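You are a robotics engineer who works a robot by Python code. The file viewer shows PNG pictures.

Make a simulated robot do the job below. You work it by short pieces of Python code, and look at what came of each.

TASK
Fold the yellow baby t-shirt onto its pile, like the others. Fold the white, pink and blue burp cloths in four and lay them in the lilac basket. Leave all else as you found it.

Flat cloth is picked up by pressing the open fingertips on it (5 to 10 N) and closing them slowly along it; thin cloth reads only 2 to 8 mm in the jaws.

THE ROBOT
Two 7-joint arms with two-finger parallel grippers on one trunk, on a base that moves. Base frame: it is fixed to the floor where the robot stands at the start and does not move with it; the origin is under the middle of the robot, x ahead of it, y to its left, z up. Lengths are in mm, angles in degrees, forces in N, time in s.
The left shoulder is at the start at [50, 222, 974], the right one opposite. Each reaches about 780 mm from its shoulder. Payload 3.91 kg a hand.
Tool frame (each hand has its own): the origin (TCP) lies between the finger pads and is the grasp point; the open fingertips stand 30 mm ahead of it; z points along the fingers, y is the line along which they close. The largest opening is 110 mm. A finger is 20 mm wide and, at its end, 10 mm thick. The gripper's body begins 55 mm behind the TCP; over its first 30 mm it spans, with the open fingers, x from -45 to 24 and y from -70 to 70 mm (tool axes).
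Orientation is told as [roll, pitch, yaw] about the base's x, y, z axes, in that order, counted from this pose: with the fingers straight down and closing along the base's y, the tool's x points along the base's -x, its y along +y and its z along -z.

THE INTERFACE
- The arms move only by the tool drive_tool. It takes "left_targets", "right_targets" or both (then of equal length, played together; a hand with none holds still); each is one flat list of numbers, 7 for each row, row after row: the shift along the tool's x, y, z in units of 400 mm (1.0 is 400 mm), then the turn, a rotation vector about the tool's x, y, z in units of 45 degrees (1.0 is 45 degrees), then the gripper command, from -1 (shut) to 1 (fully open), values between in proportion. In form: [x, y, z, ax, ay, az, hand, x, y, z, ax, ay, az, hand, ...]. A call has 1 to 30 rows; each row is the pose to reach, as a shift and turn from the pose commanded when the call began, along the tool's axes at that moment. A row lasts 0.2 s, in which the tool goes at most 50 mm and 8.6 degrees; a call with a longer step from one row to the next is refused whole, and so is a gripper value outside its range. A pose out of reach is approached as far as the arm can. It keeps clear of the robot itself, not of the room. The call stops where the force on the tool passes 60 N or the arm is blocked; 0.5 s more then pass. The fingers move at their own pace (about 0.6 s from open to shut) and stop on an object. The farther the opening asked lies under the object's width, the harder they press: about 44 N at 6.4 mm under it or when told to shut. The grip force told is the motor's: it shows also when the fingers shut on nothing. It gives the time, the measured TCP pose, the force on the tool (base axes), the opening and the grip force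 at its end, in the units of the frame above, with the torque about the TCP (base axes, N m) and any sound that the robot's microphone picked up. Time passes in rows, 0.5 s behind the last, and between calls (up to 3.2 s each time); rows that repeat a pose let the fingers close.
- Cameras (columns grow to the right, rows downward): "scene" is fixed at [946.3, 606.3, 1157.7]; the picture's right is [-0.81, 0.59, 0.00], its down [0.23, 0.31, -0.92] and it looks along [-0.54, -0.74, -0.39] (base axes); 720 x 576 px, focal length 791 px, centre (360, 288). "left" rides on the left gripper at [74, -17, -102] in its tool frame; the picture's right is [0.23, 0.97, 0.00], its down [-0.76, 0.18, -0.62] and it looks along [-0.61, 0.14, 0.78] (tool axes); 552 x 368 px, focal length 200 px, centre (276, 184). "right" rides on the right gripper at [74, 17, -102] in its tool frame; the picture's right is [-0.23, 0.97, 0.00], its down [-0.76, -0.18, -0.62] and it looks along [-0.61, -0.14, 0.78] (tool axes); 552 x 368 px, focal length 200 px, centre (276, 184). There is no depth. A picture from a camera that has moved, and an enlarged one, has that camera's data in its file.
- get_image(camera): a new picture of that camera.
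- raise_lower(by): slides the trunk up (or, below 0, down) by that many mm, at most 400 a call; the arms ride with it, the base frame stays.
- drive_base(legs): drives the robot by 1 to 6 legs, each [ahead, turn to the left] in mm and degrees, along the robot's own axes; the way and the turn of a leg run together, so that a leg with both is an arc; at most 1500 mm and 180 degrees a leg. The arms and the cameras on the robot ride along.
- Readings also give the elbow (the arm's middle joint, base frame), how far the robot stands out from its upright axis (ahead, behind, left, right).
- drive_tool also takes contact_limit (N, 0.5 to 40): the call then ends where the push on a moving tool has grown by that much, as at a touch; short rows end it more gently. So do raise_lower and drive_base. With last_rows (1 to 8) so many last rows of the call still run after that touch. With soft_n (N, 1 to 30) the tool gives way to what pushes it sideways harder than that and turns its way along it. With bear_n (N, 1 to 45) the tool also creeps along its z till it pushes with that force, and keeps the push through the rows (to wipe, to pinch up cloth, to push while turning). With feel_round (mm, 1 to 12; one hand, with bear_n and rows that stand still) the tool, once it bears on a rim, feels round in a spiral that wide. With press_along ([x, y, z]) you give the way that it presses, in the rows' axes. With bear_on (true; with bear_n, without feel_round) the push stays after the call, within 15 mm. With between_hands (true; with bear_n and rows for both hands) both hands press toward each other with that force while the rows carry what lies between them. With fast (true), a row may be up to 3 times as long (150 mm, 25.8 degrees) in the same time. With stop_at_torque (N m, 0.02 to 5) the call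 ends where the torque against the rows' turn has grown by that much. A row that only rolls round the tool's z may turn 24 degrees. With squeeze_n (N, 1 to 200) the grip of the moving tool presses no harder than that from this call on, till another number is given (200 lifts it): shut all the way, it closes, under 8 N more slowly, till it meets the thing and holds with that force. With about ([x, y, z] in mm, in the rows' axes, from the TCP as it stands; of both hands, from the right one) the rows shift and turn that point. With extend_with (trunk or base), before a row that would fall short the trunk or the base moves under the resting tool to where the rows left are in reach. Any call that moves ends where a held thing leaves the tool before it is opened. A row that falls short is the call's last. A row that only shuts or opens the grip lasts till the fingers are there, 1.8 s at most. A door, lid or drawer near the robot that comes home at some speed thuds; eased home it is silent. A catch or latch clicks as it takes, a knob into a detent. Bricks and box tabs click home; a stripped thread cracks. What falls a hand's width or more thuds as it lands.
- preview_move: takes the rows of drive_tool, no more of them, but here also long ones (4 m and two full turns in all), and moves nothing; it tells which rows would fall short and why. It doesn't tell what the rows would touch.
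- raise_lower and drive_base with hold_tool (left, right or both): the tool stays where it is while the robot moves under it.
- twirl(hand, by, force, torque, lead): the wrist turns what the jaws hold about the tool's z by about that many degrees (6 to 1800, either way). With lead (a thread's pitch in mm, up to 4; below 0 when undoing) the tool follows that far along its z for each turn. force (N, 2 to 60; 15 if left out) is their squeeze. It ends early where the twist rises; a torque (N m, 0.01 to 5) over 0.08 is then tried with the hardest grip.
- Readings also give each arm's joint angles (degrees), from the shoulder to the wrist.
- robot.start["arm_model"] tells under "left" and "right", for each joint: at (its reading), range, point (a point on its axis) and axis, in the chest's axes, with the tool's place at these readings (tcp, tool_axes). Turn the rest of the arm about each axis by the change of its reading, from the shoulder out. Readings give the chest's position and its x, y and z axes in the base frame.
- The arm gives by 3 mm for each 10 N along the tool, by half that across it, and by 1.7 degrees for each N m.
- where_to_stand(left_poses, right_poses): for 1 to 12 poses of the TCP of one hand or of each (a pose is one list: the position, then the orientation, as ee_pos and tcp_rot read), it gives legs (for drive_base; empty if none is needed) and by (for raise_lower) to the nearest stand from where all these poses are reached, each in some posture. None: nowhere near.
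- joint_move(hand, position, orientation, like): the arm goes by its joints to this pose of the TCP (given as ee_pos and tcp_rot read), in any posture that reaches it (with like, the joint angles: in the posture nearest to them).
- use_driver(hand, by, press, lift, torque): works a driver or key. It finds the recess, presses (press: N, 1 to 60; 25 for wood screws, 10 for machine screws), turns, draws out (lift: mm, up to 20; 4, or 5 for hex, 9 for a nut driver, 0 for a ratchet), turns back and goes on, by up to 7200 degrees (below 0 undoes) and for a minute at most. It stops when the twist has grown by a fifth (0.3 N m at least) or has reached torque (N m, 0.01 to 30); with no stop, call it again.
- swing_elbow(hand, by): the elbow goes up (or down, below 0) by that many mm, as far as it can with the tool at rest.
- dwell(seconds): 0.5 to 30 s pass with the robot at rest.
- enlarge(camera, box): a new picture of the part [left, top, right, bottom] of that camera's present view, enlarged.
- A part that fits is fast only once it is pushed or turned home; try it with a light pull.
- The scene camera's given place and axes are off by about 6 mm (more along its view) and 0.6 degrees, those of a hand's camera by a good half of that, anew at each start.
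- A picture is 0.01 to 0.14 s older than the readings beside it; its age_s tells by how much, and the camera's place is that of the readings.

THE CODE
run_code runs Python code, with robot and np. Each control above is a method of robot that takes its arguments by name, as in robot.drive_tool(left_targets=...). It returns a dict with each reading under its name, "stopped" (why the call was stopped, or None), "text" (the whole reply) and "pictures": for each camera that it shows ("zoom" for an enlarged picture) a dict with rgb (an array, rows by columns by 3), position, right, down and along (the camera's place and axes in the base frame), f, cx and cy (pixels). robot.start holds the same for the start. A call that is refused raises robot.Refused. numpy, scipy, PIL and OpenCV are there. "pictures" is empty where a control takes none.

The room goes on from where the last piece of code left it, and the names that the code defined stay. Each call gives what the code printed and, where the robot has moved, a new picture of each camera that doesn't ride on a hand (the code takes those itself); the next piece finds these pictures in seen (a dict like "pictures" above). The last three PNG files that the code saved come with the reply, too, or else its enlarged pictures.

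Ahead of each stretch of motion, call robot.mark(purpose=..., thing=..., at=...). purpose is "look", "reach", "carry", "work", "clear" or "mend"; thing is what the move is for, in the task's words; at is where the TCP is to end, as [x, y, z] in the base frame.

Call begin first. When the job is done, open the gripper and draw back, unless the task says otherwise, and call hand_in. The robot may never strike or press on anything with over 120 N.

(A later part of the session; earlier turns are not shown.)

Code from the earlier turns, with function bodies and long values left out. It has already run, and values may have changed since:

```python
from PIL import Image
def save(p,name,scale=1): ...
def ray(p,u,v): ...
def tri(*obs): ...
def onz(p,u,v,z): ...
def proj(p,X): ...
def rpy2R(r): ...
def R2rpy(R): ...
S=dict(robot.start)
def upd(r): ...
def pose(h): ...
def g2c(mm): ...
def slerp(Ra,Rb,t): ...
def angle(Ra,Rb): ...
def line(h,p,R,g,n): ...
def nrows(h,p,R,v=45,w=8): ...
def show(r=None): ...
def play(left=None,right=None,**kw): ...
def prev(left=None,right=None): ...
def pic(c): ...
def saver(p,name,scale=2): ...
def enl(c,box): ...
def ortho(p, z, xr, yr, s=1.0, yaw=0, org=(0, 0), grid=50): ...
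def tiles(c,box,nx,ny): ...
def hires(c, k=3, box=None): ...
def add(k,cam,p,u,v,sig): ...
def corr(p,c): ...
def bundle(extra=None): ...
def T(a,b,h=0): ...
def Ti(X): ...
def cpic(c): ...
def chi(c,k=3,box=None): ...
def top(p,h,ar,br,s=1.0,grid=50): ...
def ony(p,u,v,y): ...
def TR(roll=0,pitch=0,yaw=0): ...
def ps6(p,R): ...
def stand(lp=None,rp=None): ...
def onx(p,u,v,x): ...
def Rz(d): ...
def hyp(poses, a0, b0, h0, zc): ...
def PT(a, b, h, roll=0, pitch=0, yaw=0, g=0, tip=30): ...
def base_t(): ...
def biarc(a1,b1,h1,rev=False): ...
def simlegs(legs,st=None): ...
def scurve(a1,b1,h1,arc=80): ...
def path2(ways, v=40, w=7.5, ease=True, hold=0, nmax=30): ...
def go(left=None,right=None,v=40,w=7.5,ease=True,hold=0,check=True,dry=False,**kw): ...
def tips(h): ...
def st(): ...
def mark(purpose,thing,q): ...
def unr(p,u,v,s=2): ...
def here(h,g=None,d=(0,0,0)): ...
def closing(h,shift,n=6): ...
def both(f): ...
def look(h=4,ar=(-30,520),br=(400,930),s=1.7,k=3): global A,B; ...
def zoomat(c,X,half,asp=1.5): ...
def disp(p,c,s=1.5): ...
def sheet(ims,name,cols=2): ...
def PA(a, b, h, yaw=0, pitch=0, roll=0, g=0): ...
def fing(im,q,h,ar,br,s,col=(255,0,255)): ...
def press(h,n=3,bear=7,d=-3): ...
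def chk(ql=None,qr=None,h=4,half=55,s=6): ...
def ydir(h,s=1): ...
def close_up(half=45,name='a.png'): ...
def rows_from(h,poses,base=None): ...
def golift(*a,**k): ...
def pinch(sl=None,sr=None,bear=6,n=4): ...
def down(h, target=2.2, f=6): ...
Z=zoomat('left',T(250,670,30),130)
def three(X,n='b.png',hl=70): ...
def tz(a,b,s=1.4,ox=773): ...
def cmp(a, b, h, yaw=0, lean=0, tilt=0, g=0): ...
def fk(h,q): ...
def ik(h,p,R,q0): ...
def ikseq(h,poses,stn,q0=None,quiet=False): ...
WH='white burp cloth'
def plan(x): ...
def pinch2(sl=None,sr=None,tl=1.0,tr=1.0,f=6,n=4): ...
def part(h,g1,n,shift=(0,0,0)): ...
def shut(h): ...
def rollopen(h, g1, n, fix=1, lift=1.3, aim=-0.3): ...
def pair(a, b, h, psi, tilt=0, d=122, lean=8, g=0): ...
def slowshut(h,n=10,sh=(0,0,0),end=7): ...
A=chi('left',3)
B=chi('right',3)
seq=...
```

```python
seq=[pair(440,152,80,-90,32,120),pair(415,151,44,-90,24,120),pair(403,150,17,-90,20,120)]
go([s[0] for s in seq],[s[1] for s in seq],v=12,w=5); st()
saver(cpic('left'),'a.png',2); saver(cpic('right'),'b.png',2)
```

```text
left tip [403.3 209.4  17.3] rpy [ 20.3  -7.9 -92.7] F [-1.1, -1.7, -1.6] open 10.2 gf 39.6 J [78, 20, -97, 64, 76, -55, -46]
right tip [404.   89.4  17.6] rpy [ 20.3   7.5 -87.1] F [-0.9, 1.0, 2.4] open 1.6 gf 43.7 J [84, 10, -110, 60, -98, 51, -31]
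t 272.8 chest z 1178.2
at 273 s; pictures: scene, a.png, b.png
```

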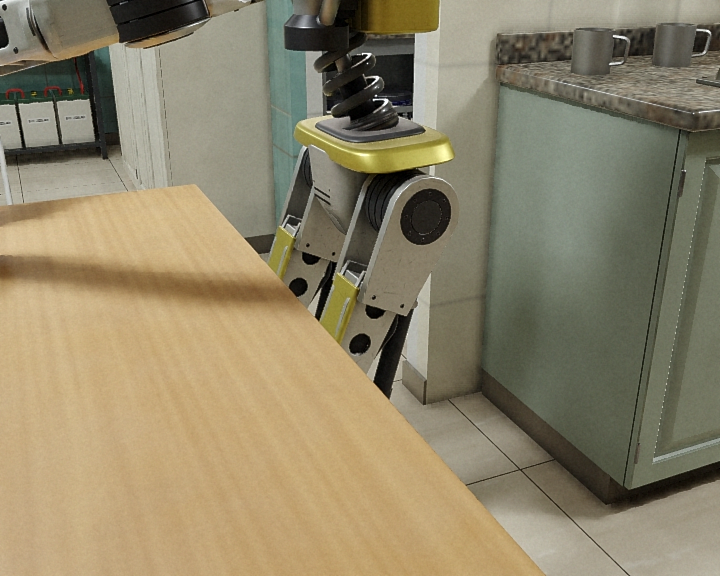

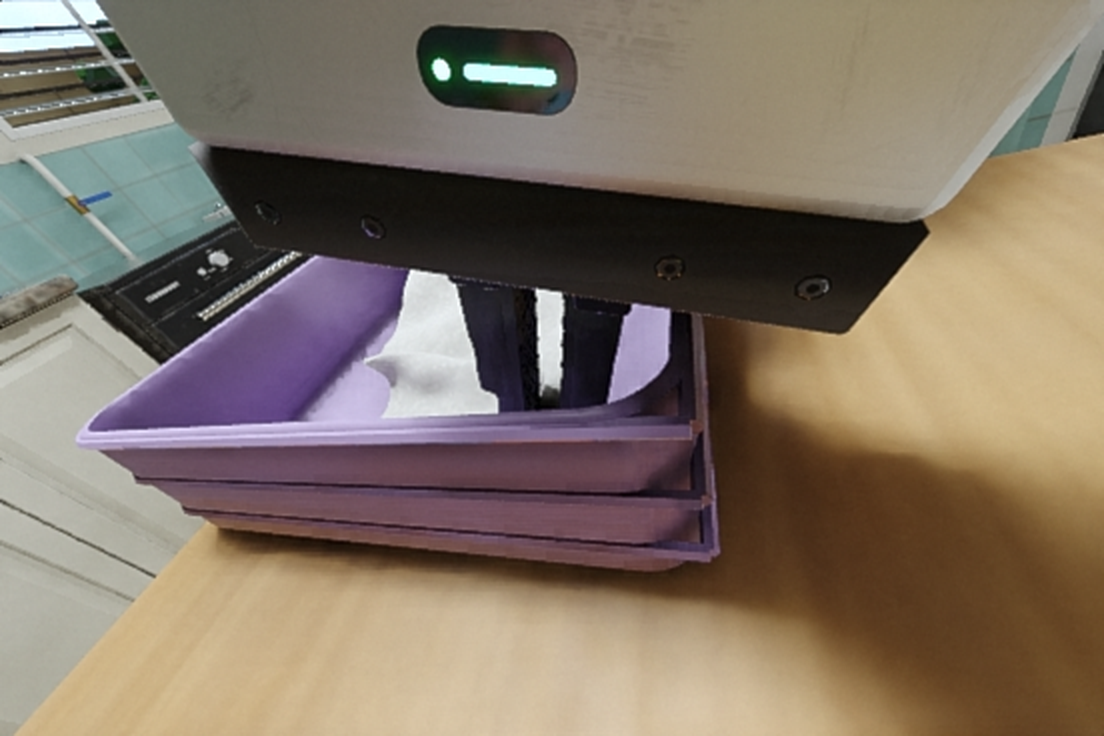

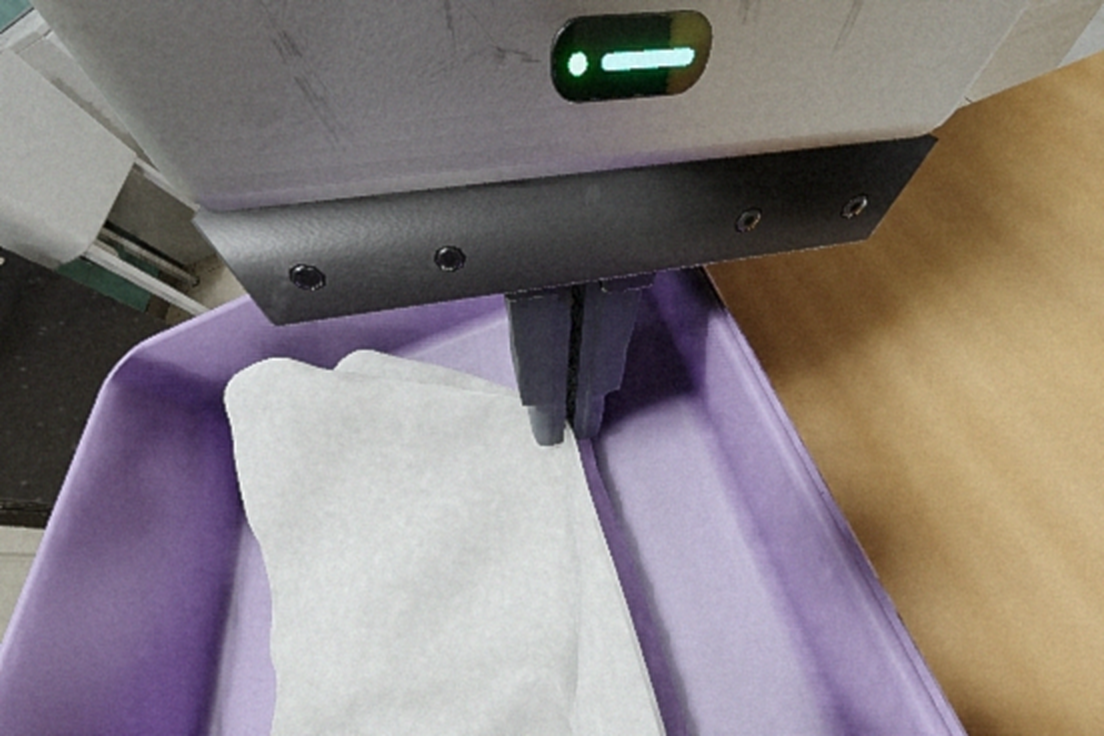

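```python
s=pair(390,148,15,-90,6,120); go([s[0]],[s[1]],v=6,w=4)
mark('clear',WH,pair(400,148,200,-90,10,200)[0])
s=pair(394,148,16,-90,3,120,8,24); go([s[0]],[s[1]],v=2,ease=False,check=False)
seq=[pair(397,148,95,-90,3,122,8,24)]
go([s[0] for s in seq]+[PA(370,300,200,-60,-8,5,40)],[s[1] for s in seq]+[PA(345,90,215,-10,-8,0,100)],v=30); st()
A=chi('left',3); B=chi('right',3)
sheet([top(A,8,(330,600),(0,270),2.6),top(B,8,(330,600),(0,270),2.6)],'a.png',2)
sheet([disp(zoomat('left',T(460,135,8),110),'left',1.4),disp(zoomat('right',T(460,135,8),110),'right',1.4)],'b.png')
```

```text
left tip [370.2 300.3 200.1] rpy [  5.3  -7.8 -59.9] F [1.4, 0.3, -1.5] open 40.6 gf 0.0 J [96, 31, -89, 68, 92, -86, -25]
right tip [344.4  91.2 214.8] rpy [ 0.1 -8.6 -9.9] F [0.6, 0.4, -0.4] open 99.8 gf 0.0 J [104, 9, -99, 66, -82, 86, -111]
t 279.3 chest z 1179.4
at 279 s; pictures: scene, a.png, b.png
```

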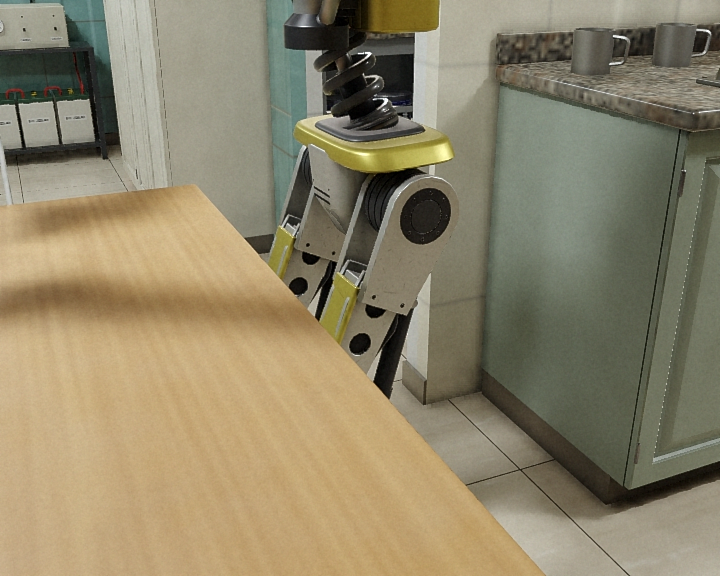

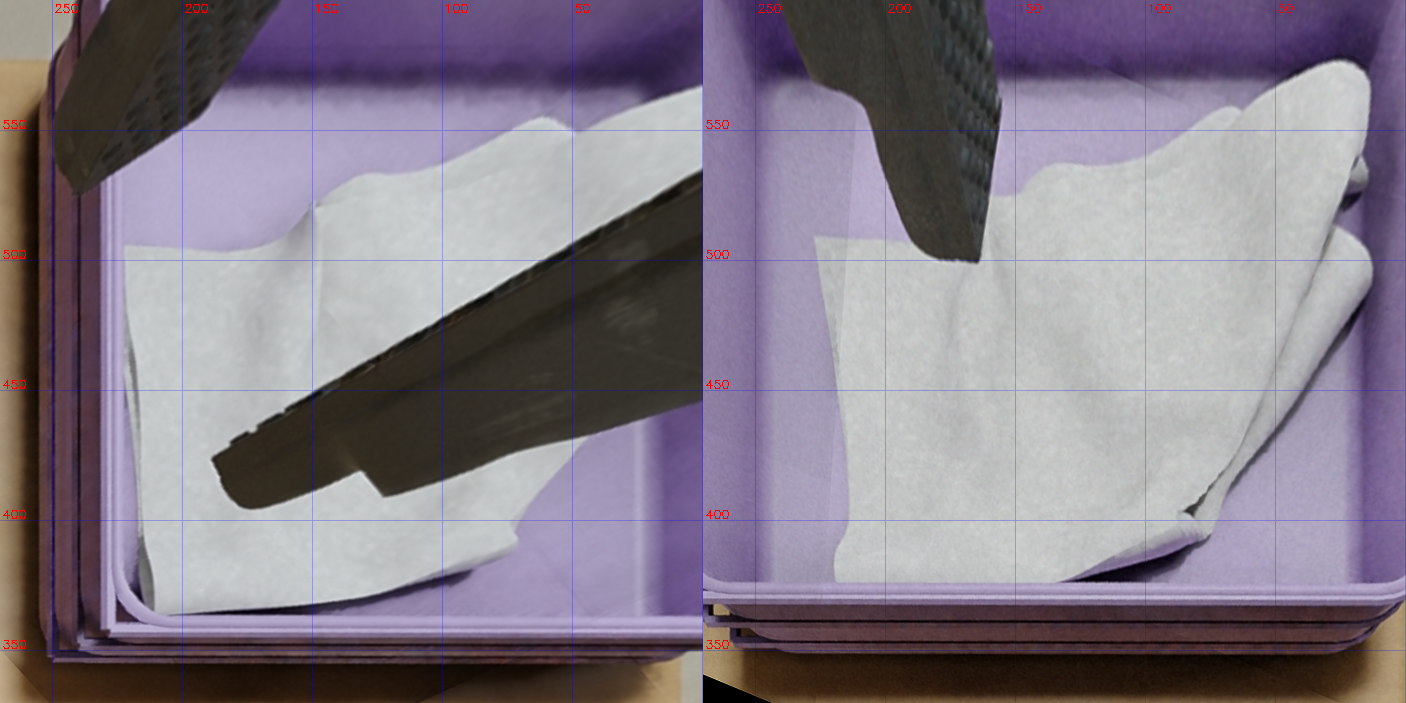

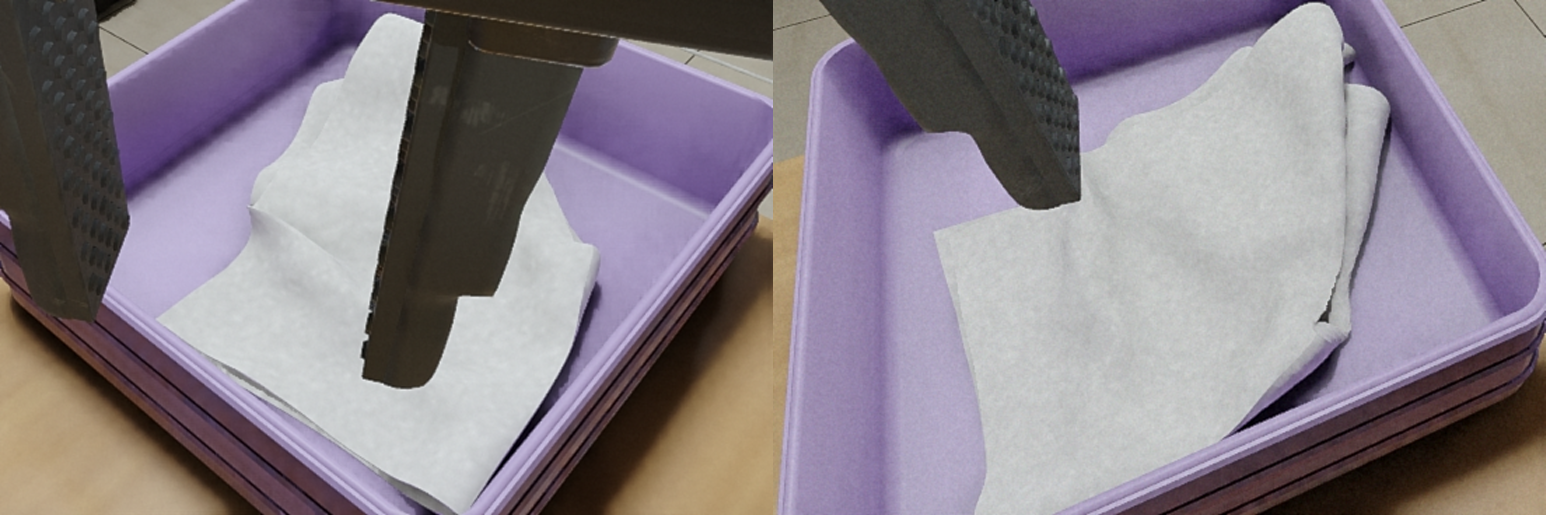

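```python
st()
```

```text
left tip [370.2 300.3 200.1] rpy [  5.3  -7.8 -59.9] F [1.4, 0.3, -1.5] open 40.6 gf 0.0 J [96, 31, -89, 68, 92, -86, -25]
right tip [344.4  91.2 214.8] rpy [ 0.1 -8.6 -9.9] F [0.6, 0.4, -0.4] open 99.8 gf 0.0 J [104, 9, -99, 66, -82, 86, -111]
t 279.3 chest z 1179.4
at 279 s; pictures: none, as the robot has not moved
```

```python
A=chi('left',3); B=chi('right',3)
Image.fromarray(A['rgb']).save('a.png'); Image.fromarray(B['rgb']).save('b.png')
Image.fromarray(top(B,8,(300,620),(-20,300),3)).save('c.png')
```

```text
at 279 s; pictures: a.png, b.png, c.png
```

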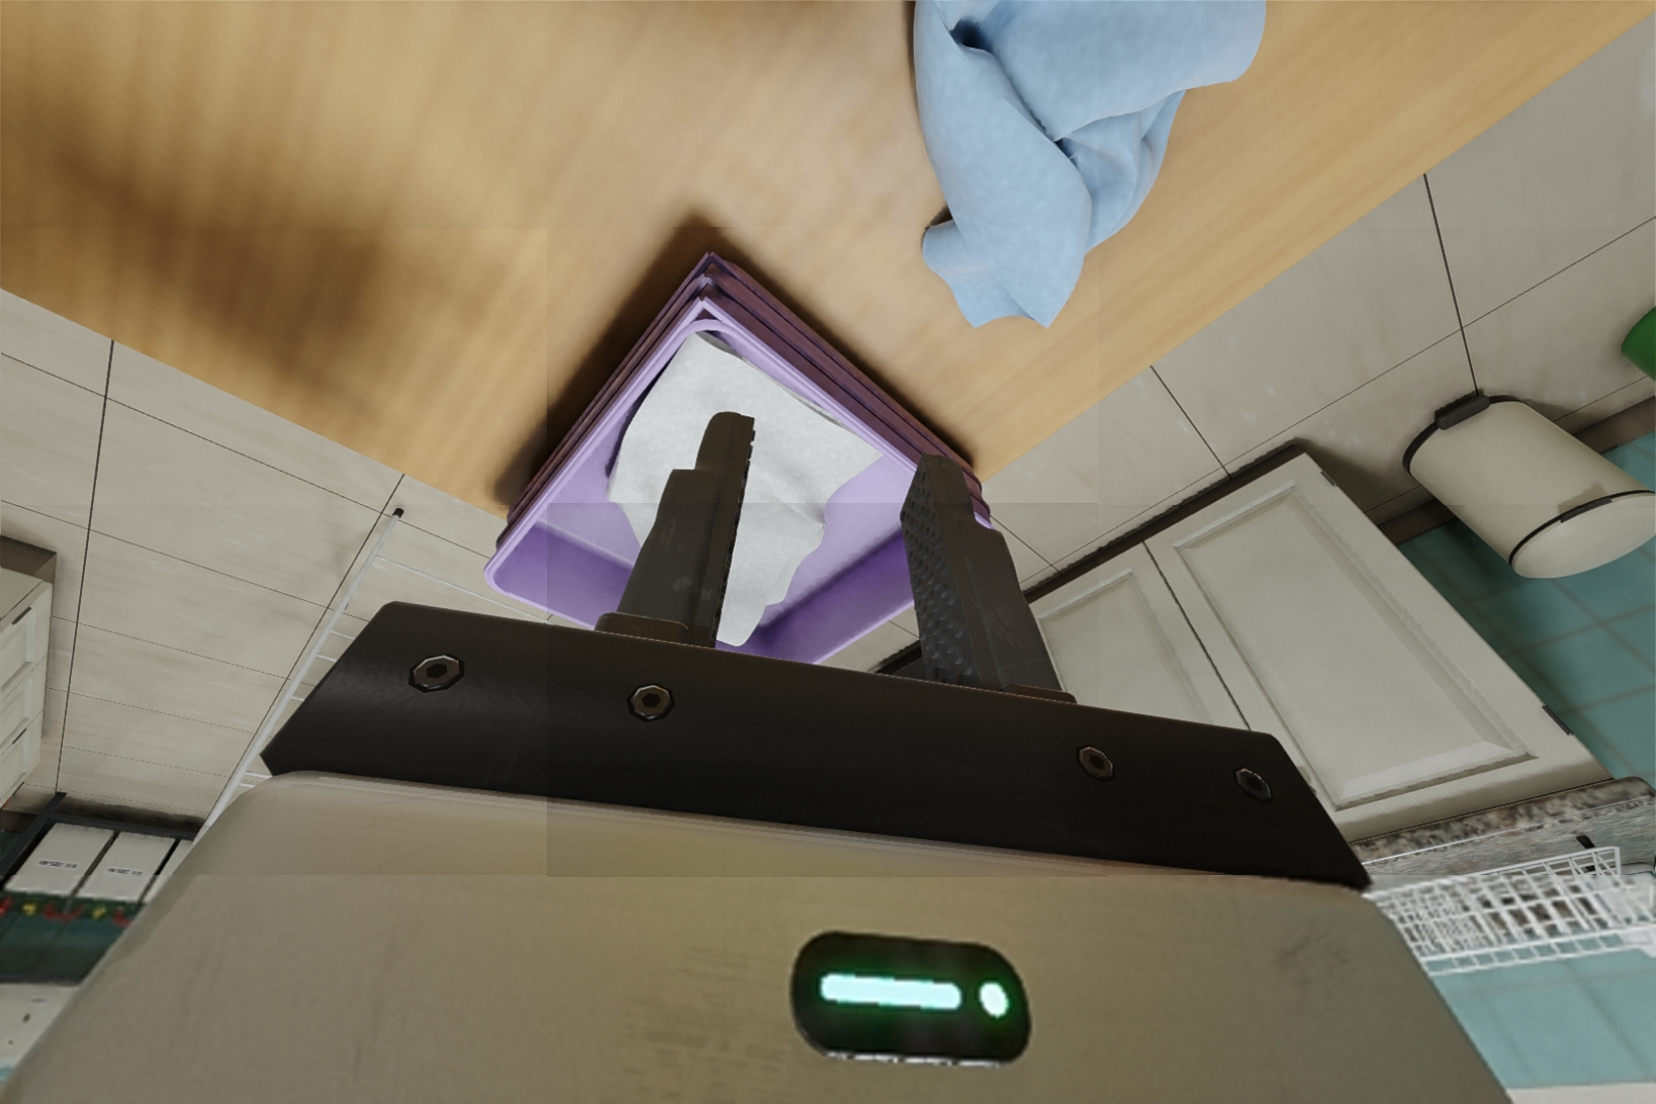

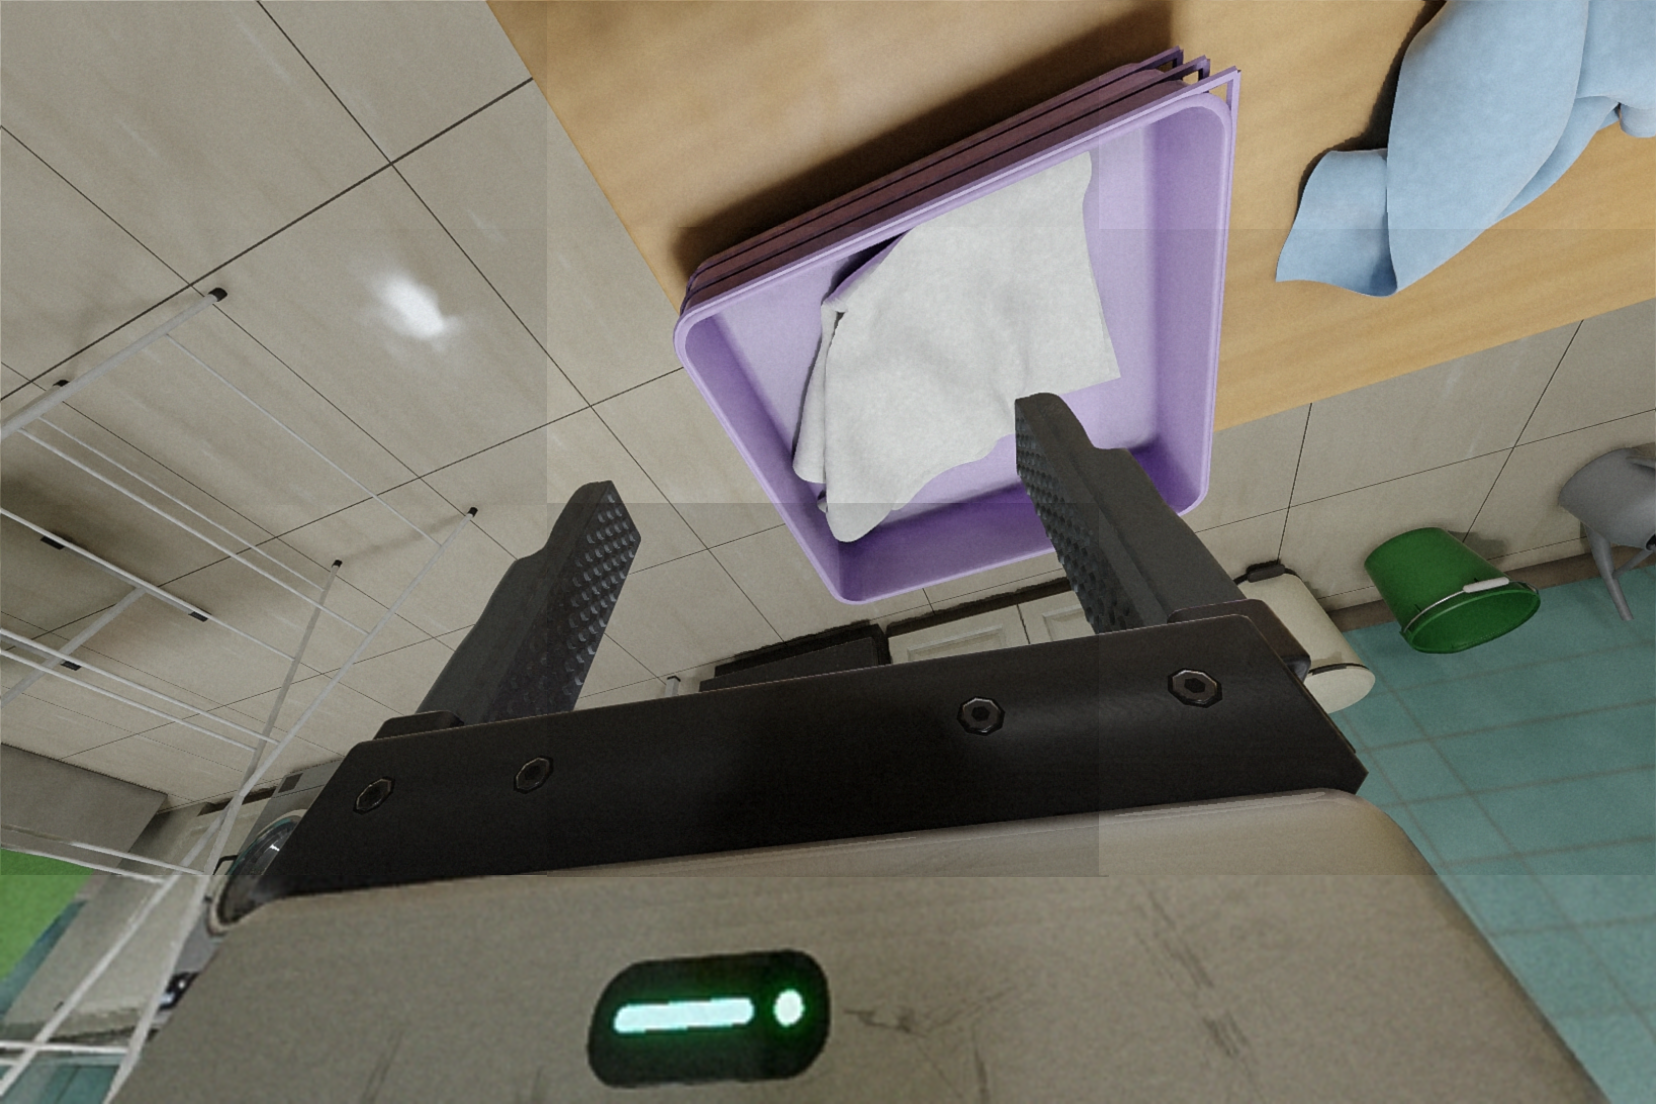

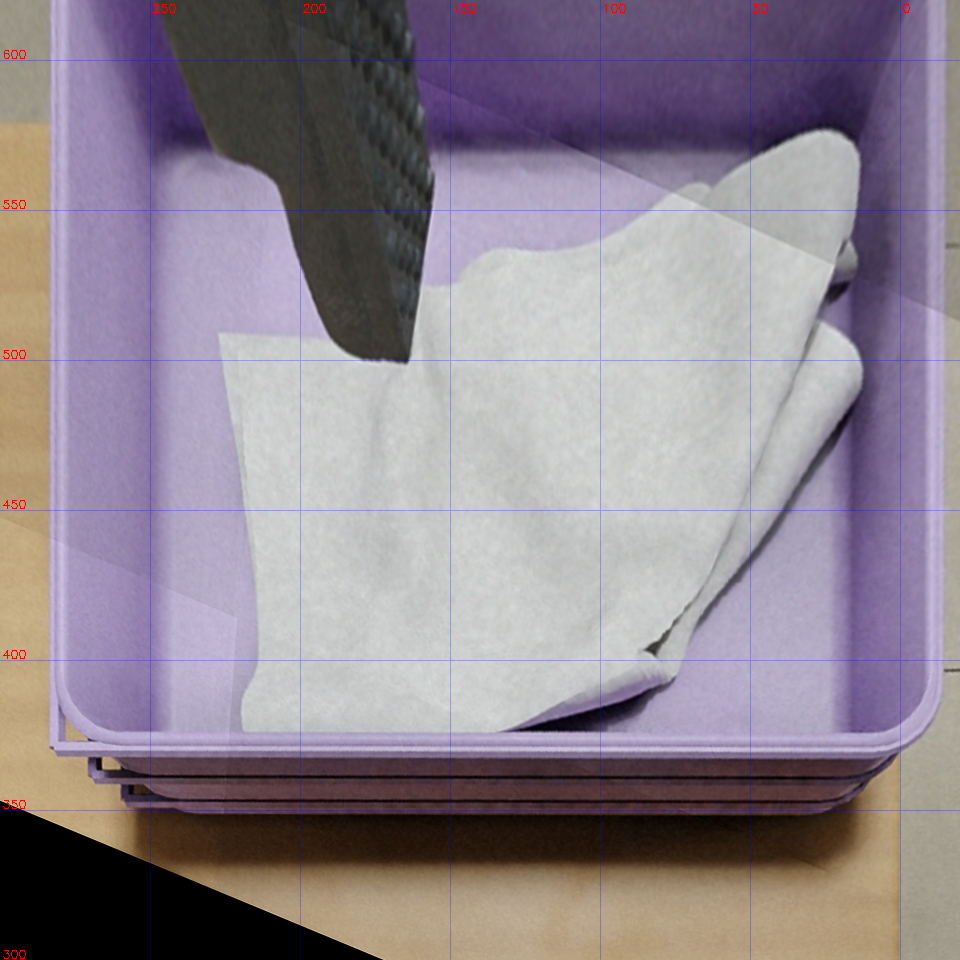

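```python
Z1=zoomat('left',T(450,215,5),60); Z2=zoomat('right',T(500,60,15),70); Z3=zoomat('right',T(470,200,5),70)
Image.fromarray(Z1['rgb']).resize((1380,920),Image.LANCZOS).save('a.png');Image.fromarray(Z2['rgb']).resize((1380,920),Image.LANCZOS).save('b.png');Image.fromarray(Z3['rgb']).resize((1380,920),Image.LANCZOS).save('c.png')
print(Z1['rgb'].shape)
```

```text
(368, 552, 3)
at 279 s; pictures: a.png, b.png, c.png
```

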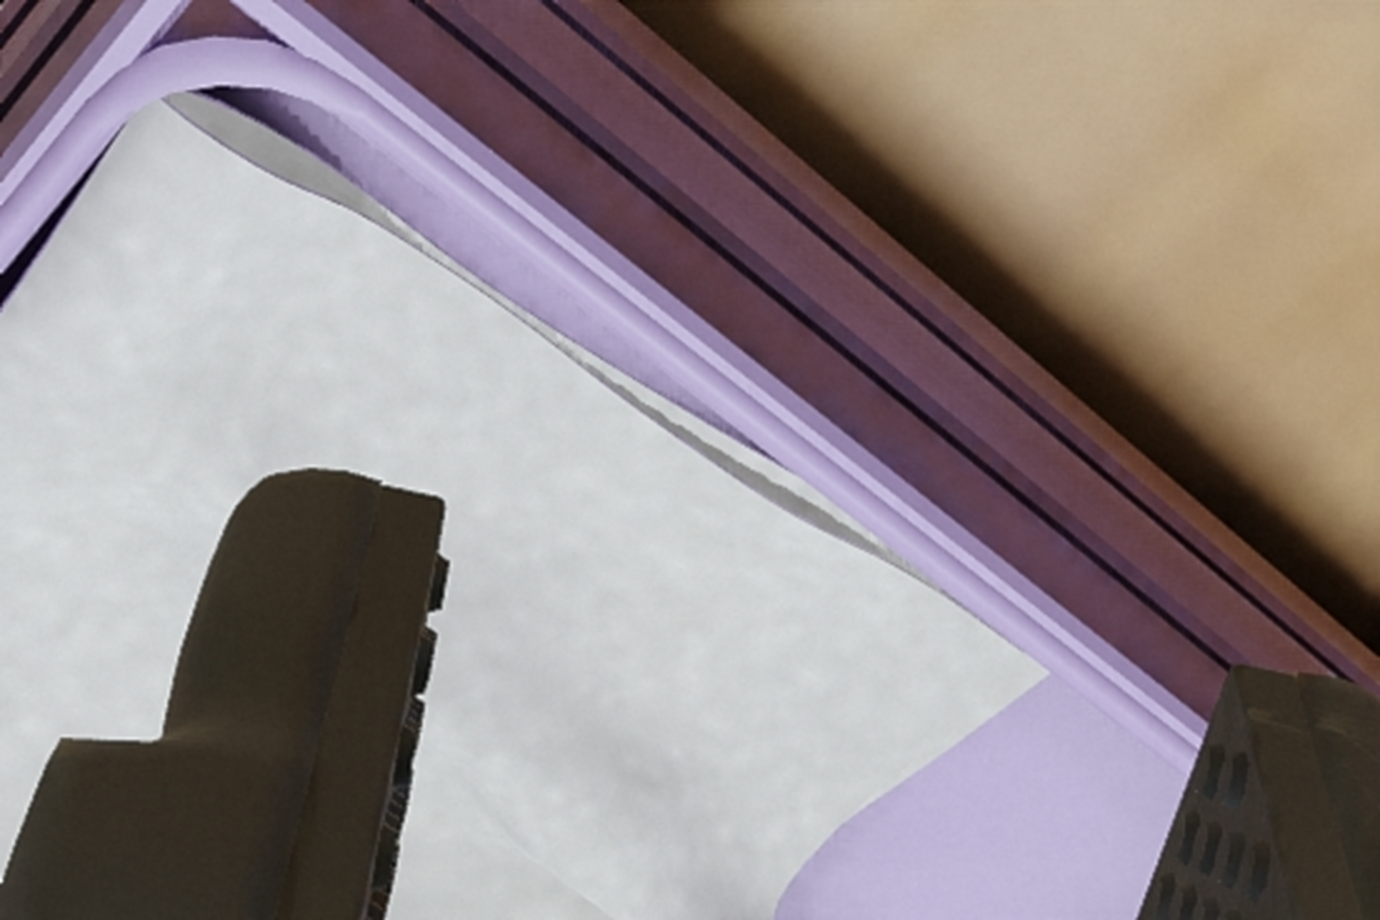

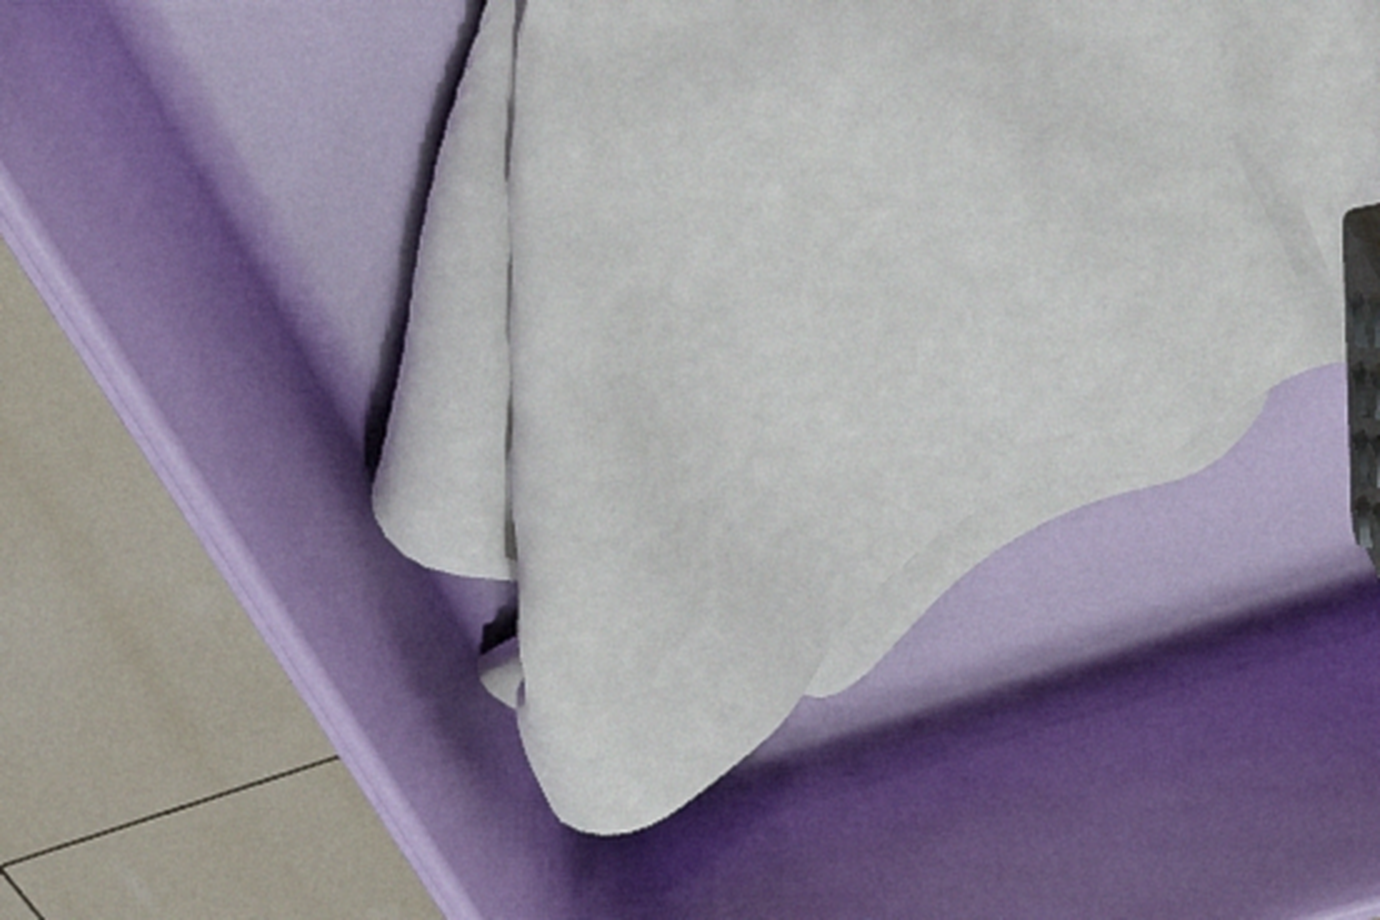

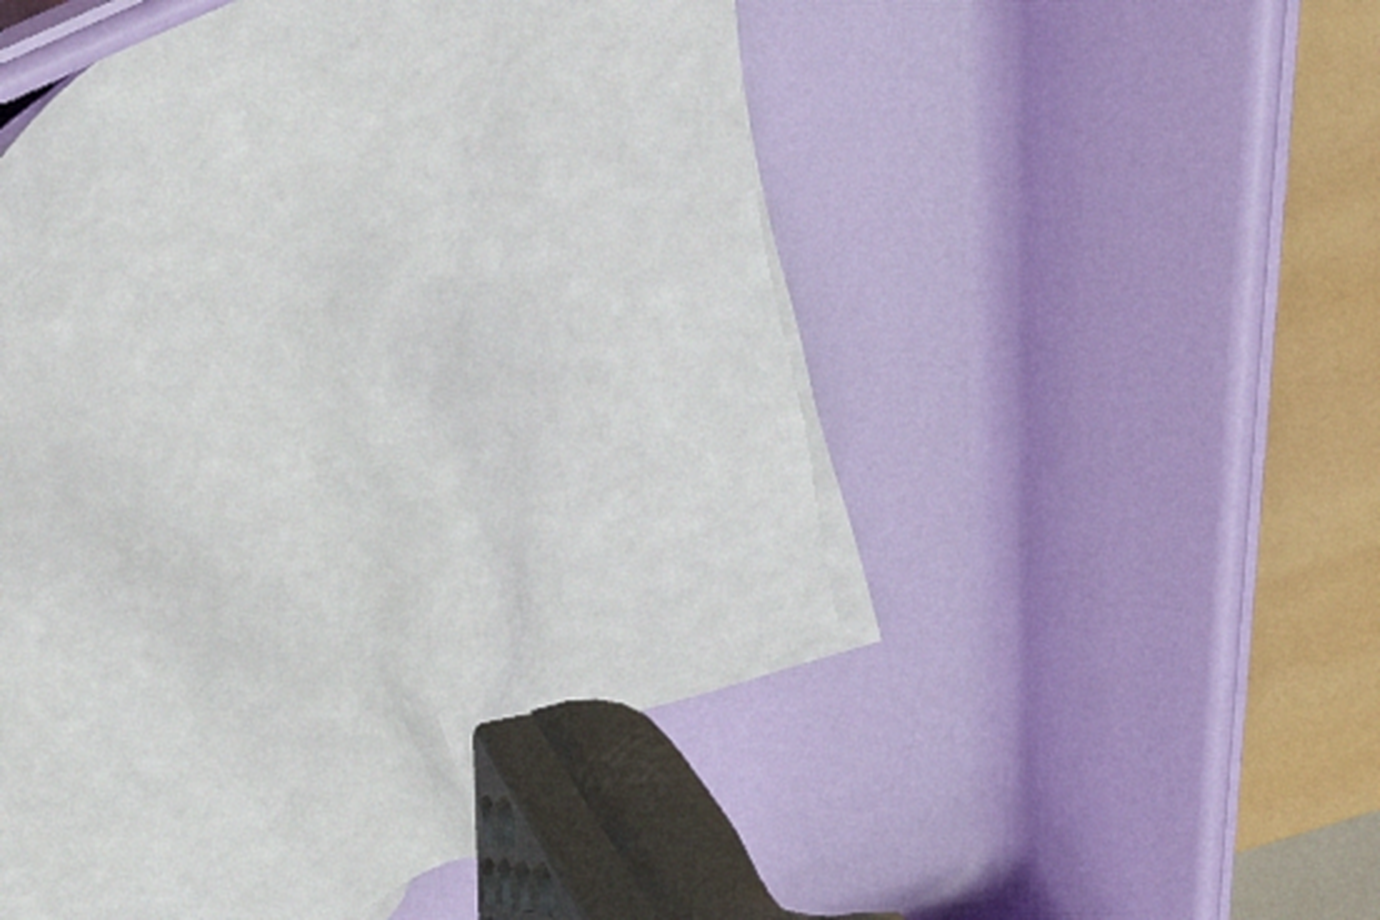

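```python
stn=(*base_t(),1179.4); print(stn)
for t in (25,30,35,40):
    ikseq('left',[cmp(400,250,190,-100,0,15,54),cmp(440,190,130,-150,0,t-5,54),cmp(480,165,50,-180,0,t,54),cmp(497,165,8,-180,0,t,54)],stn)
print(robot.start['arm_model']['left'])
print({k:v for k,v in S.items() if k not in('pictures','text')})
```

```text
(np.float64(-207.4), np.float64(90.5), 2.9000000000000004, 1179.4)
  left 0 [400. 250. 190.] [ 97  21 -93  64  86 -80 -60] 
  left 1 [440. 190. 130.] [  90    8  -95   50   80  -70 -109] 
  left 2 [480. 165.  50.] [  79  -10  -94   15   78  -56 -153] 
  left 3 [497. 165.   8.] [  74  -13  -93    8   77  -48 -156] MISS 15 4
  left 0 [400. 250. 190.] [ 97  21 -93  64  86 -80 -60] 
  left 1 [440. 190. 130.] [  90   12  -97   58   76  -66 -102] 
  left 2 [480. 165.  50.] [  80   -2  -98   34   71  -53 -138] 
  left 3 [497. 165.   8.] [  73  -13  -93    8   73  -45 -154] MISS 7 2
  left 0 [400. 250. 190.] [ 97  21 -93  64  86 -80 -60] 
  left 1 [440. 190. 130.] [ 90  15 -99  65  70 -63 -95] 
  left 2 [480. 165.  50.] [  80    3 -101   43   63  -50 -128] 
  left 3 [497. 165.   8.] [  73  -10  -95   16   67  -42 -145] 
  left 0 [400. 250. 190.] [ 97  21 -93  64  86 -80 -60] 
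  left 1 [440. 190. 130.] [  90   17 -100   71   63  -60  -89] 
  left 2 [480. 165.  50.] [  80    5 -103   50   55  -47 -118] 
  left 3 [497. 165.   8.] [  73   -3  -99   31   56  -41 -129] 
{'at': [132.21, 43.81, -115.5, 85.23, 118.54, -98.1, 36.67], 'range': [[-66.0, 170.0], [-23.0, 147.0], [-147.0, 147.0], [2.0, 144.0], [-164.0, 164.0], [-115.0, 115.0], [-172.0, 172.0]], 'point': [[50.0, 157.8, 0.0], [50.0, 222.2, 0.0], [97.7, 284.0, 43.3], [224.1, 415.2, 146.3], [306.7, 375.6, 168.8], [462.1, 259.8, 196.4], [462.2, 259.9, 141.4]], 'axis': [[0.0, -1.0, 0.0], [-0.6719, 0.0, 0.7407], [-0.5345, -0.6923, -0.4848], [0.3857, 0.3107, -0.8688], [-0.7939, 0.5915, -0.1409], [-0.5972, -0.8021, -0.002], [-0.0012, -0.0016, 1.0]], 'slides': [False, False, False, False, False, False, False], 'tcp': [462.4, 260.1, 6.4], 'tool_axes': [[-1.0, 0.0, -0.0012], [0.0, 1.0, 0.0016], [0.0012, 0.0016, -1.0]]}
{'stopped': None, 't': 279.3, 'left_ee_pos': [879.8, -272.4, 1049.7], 'left_tcp_rot': [5.3, -7.8, -72.2], 'left_contact_force': [1.4, 0.3, -1.5], 'left_ft_torque': [-0.16, -0.01, -0.05], 'left_opening': 40.6, 'left_gripper_force': 0.0, 'left_joint angles': [96.0, 30.9, -89.0, 68.3, 91.8, -86.3, -24.8], 'left_elbow': [646.0, -57.0, 1207.0], 'right_ee_pos': [809.8, -472.6, 1064.5], 'right_tcp_rot': [0.1, -8.6, -22.2], 'right_contact_force': [0.6, 0.4, -0.4], 'right_ft_torque': [-0.04, 0.07, 0.06], 'right_opening': 99.8, 'right_gripper_force': 0.0, 'right_joint angles': [104.1, 8.6, -99.0, 65.6, -82.4, 86.4, -111.0], 'right_elbow': [571.0, -658.0, 1249.0], 'trunk travel left (down, up)': [-421.0, 61.0], 'robot x, y, heading': [274.6, -357.4, -9.4], 'stands out': [630.0, 290.0, 420.0, 310.0], 'chest position': [277.1, -358.5, 1179.4], 'chest axes': [[0.9865, -0.1637, 0.0], [0.1637, 0.9865, 0.0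], [0.0, 0.0, 1.0]], 'arm_model': {'left': {'at': [132.21, 43.81, -115.5, 85.23, 118.54, -98.1, 36.67], 'range': [[-66.0, 170.0], [-23.0, 147.0], [-147.0, 147.0], [2.0, 144.0], [-164.0, 164.0], [-115.0, 115.0], [-172.0, 172.0]], 'point': [[50.0, 157.8, 0.0], [50.0, 222.2, 0.0], [97.7, 284.0, 43.3], [224.1, 415.2, 146.3], [306.7, 375.6, 168.8], [462.1, 259.8, 196.4], [462.2, 259.9, 141.4]], 'axis': [[0.0, -1.0, 0.0], [-0.6719, 0.0, 0.7407], [-0.5345, -0.6923, -0.4848], [0.3857, 0.3107, -0.8688], [-0.7939, 0.5915, -0.1409], [-0.5972, -0.8021, -0.002], [-0.0012, -0.0016, 1.0]], 'slides': [False, False, False, False, False, False, False], 'tcp': [462.4, 260.1, 6.4], 'tool_axes': [[-1.0, 0.0, -0.0012], [0.0, 1.0, 0.0016], [0.0012, 0.0016, -1.0]]}, 'right': {'at': [124.95, 32.8, -95.64, 99.73, -58.75, 98.22, -112.18], 'range': [[-66.0, 170.0], [-23.0, 147.0], [-147.0, 147.0], [2.0, 144.0], [-164.0, 164.0], [-115.0, 115.0], [-172.0, 172.0]], 'point': [[50.0, -157.8, 0.0], [50.0, -222.2, 0.0], [111.5, -270.6, 43.0], [265.0, -366.7, 147.9], [314.8, -290.1, 171.4], [388.1, -110.7, 199.5], [388.1, -110.7, 144.5]], 'axis': [[0.0, -1.0, 0.0], [0.5728, 0.0, -0.8197], [0.689, -0.5417, 0.4815], [-0.5264, 0.0826, 0.8462], [0.3745, 0.9161, 0.1435], [-0.9257, 0.3784, 0.0003], [-0.0001, 0.0006, -1.0]], 'slides': [False, False, False, False, False, False, False], 'tcp': [388.1, -110.6, 9.5], 'tool_axes': [[-1.0, 0.0009, 0.0001], [0.0009, 1.0, 0.0006], [-0.0001, 0.0006, -1.0]]}}, "left joints allow a turn about the tool's z of": [140.0, -190.0], "right joints allow a turn about the tool's z of": [300.0, -60.0], 'left_mean force': [-0.24, 1.1, 5.11], 'right_mean force': [2.34, 1.16, 4.9], 'stops so far': 2, 'stopped in leg 1': "the robot was blocked (the scanner: something stands in the base's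 way); the commanded pose is now the measured one", 'stopped in row 7 (left hand)': "the force on the tool changed by as much as was asked; the commanded pose now lies on the row's line, as far along as the tool got", 'stopped in leg 5': "the robot was blocked (the scanner: something stands in the base's way); the commanded pose is now the measured one", 'stopped in row 2 (right hand)': 'the held thing left the tool; the commanded pose is now the measured one'}
at 279 s; pictures: none, as the robot has not moved
```

```python
qL=cmp(497,166,26,-180,0,40,54)
mark('mend',WH,qL)
go(left=[cmp(410,240,190,-105,0,22,48),cmp(455,180,125,-160,0,36,54),cmp(488,166,62,-180,0,40,54),qL],
   right=[PA(280,50,240,-10,-6,0,90),PA(210,25,260,-5,-4,0,75),PA(170,15,270,0,0,0,62),PA(150,10,275,0,0,0,54)])
st()
three(T(497,175,8))
Z=zoomat('left',T(495,170,6),60)
Image.fromarray(fing(top(Z,7,(430,570),(100,260),5,10),cmp(497,166,8,-180,0,40,54),7,(430,570),(100,260),5)).save('a.png')
```

```text
left tip [496.8 164.9  26.6] rpy [   0.2   40.1 -179.9] F [0.8, 0.9, -2.9] open 54.6 gf 0.0 J [78, 0, -108, 38, 61, -41, -123]
right tip [150.   10.5 276.6] rpy [-0.1  0.4 -0.2] F [-0.7, 0.7, 0.7] open 53.9 gf 0.0 J [114, 35, -90, 114, -66, 95, -97]
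t 284.1 chest z 1179.0
Traceback (most recent call last):
  File "code100", line 6, in <module>
    three(T(497,175,8))
    ~~~~~^^^^^^^^^^^^^^
  File "code60", line 4, in three
    def three(X,n='b.png',hl=70): sheet([disp(zoomat('left',X,hl),'left',1.4),disp(zoomat('right',X,90),'right',1.4),disp(zoomat('scene',X,90),'scene',0.9)],n)
                                                                                                                          ~~~~~~^^^^^^^^^^^^^^
  File "code24", line 6, in zoomat
    return corr(enl(c,box),CC[c])
                ~~~^^^^^^^
  File "code5", line 3, in enl
    r=robot.enlarge(camera=c,box=[int(b) for b in box]); return r['pictures']['zoom']
Refused: -113 is not a number from 0 to 720
at 284 s; pictures: scene, 937_zoom.png, 939_zoom.png
```

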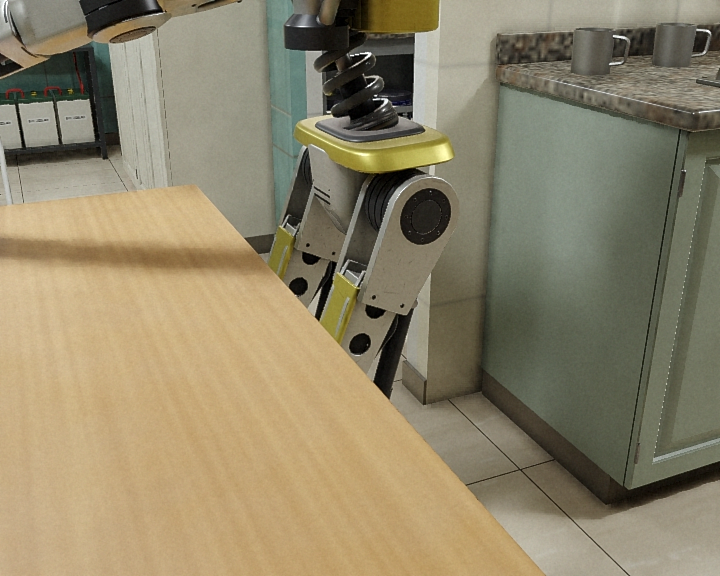

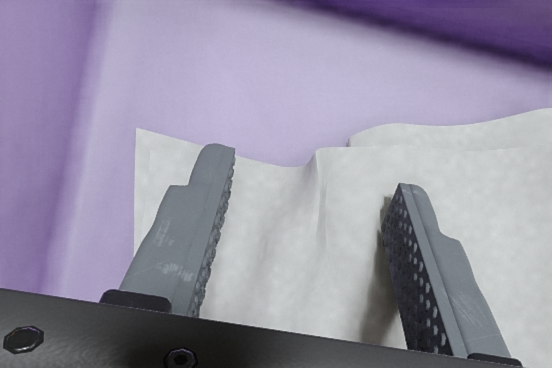

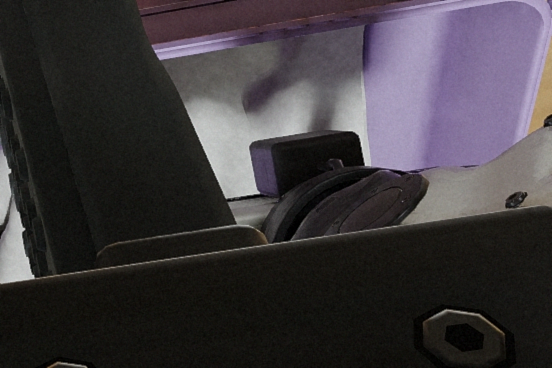

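```python
Z=zoomat('left',T(495,170,6),60)
Image.fromarray(fing(top(Z,7,(430,570),(100,260),5,10),cmp(497,166,8,-180,0,40,54),7,(430,570),(100,260),5)).save('a.png')
A=chi('left',3); Image.fromarray(A['rgb']).save('b.png')
B=chi('right',3); Image.fromarray(B['rgb'][::-1,::-1]).save('c.png')
```

```text
at 284 s; pictures: a.png, b.png, c.png
```

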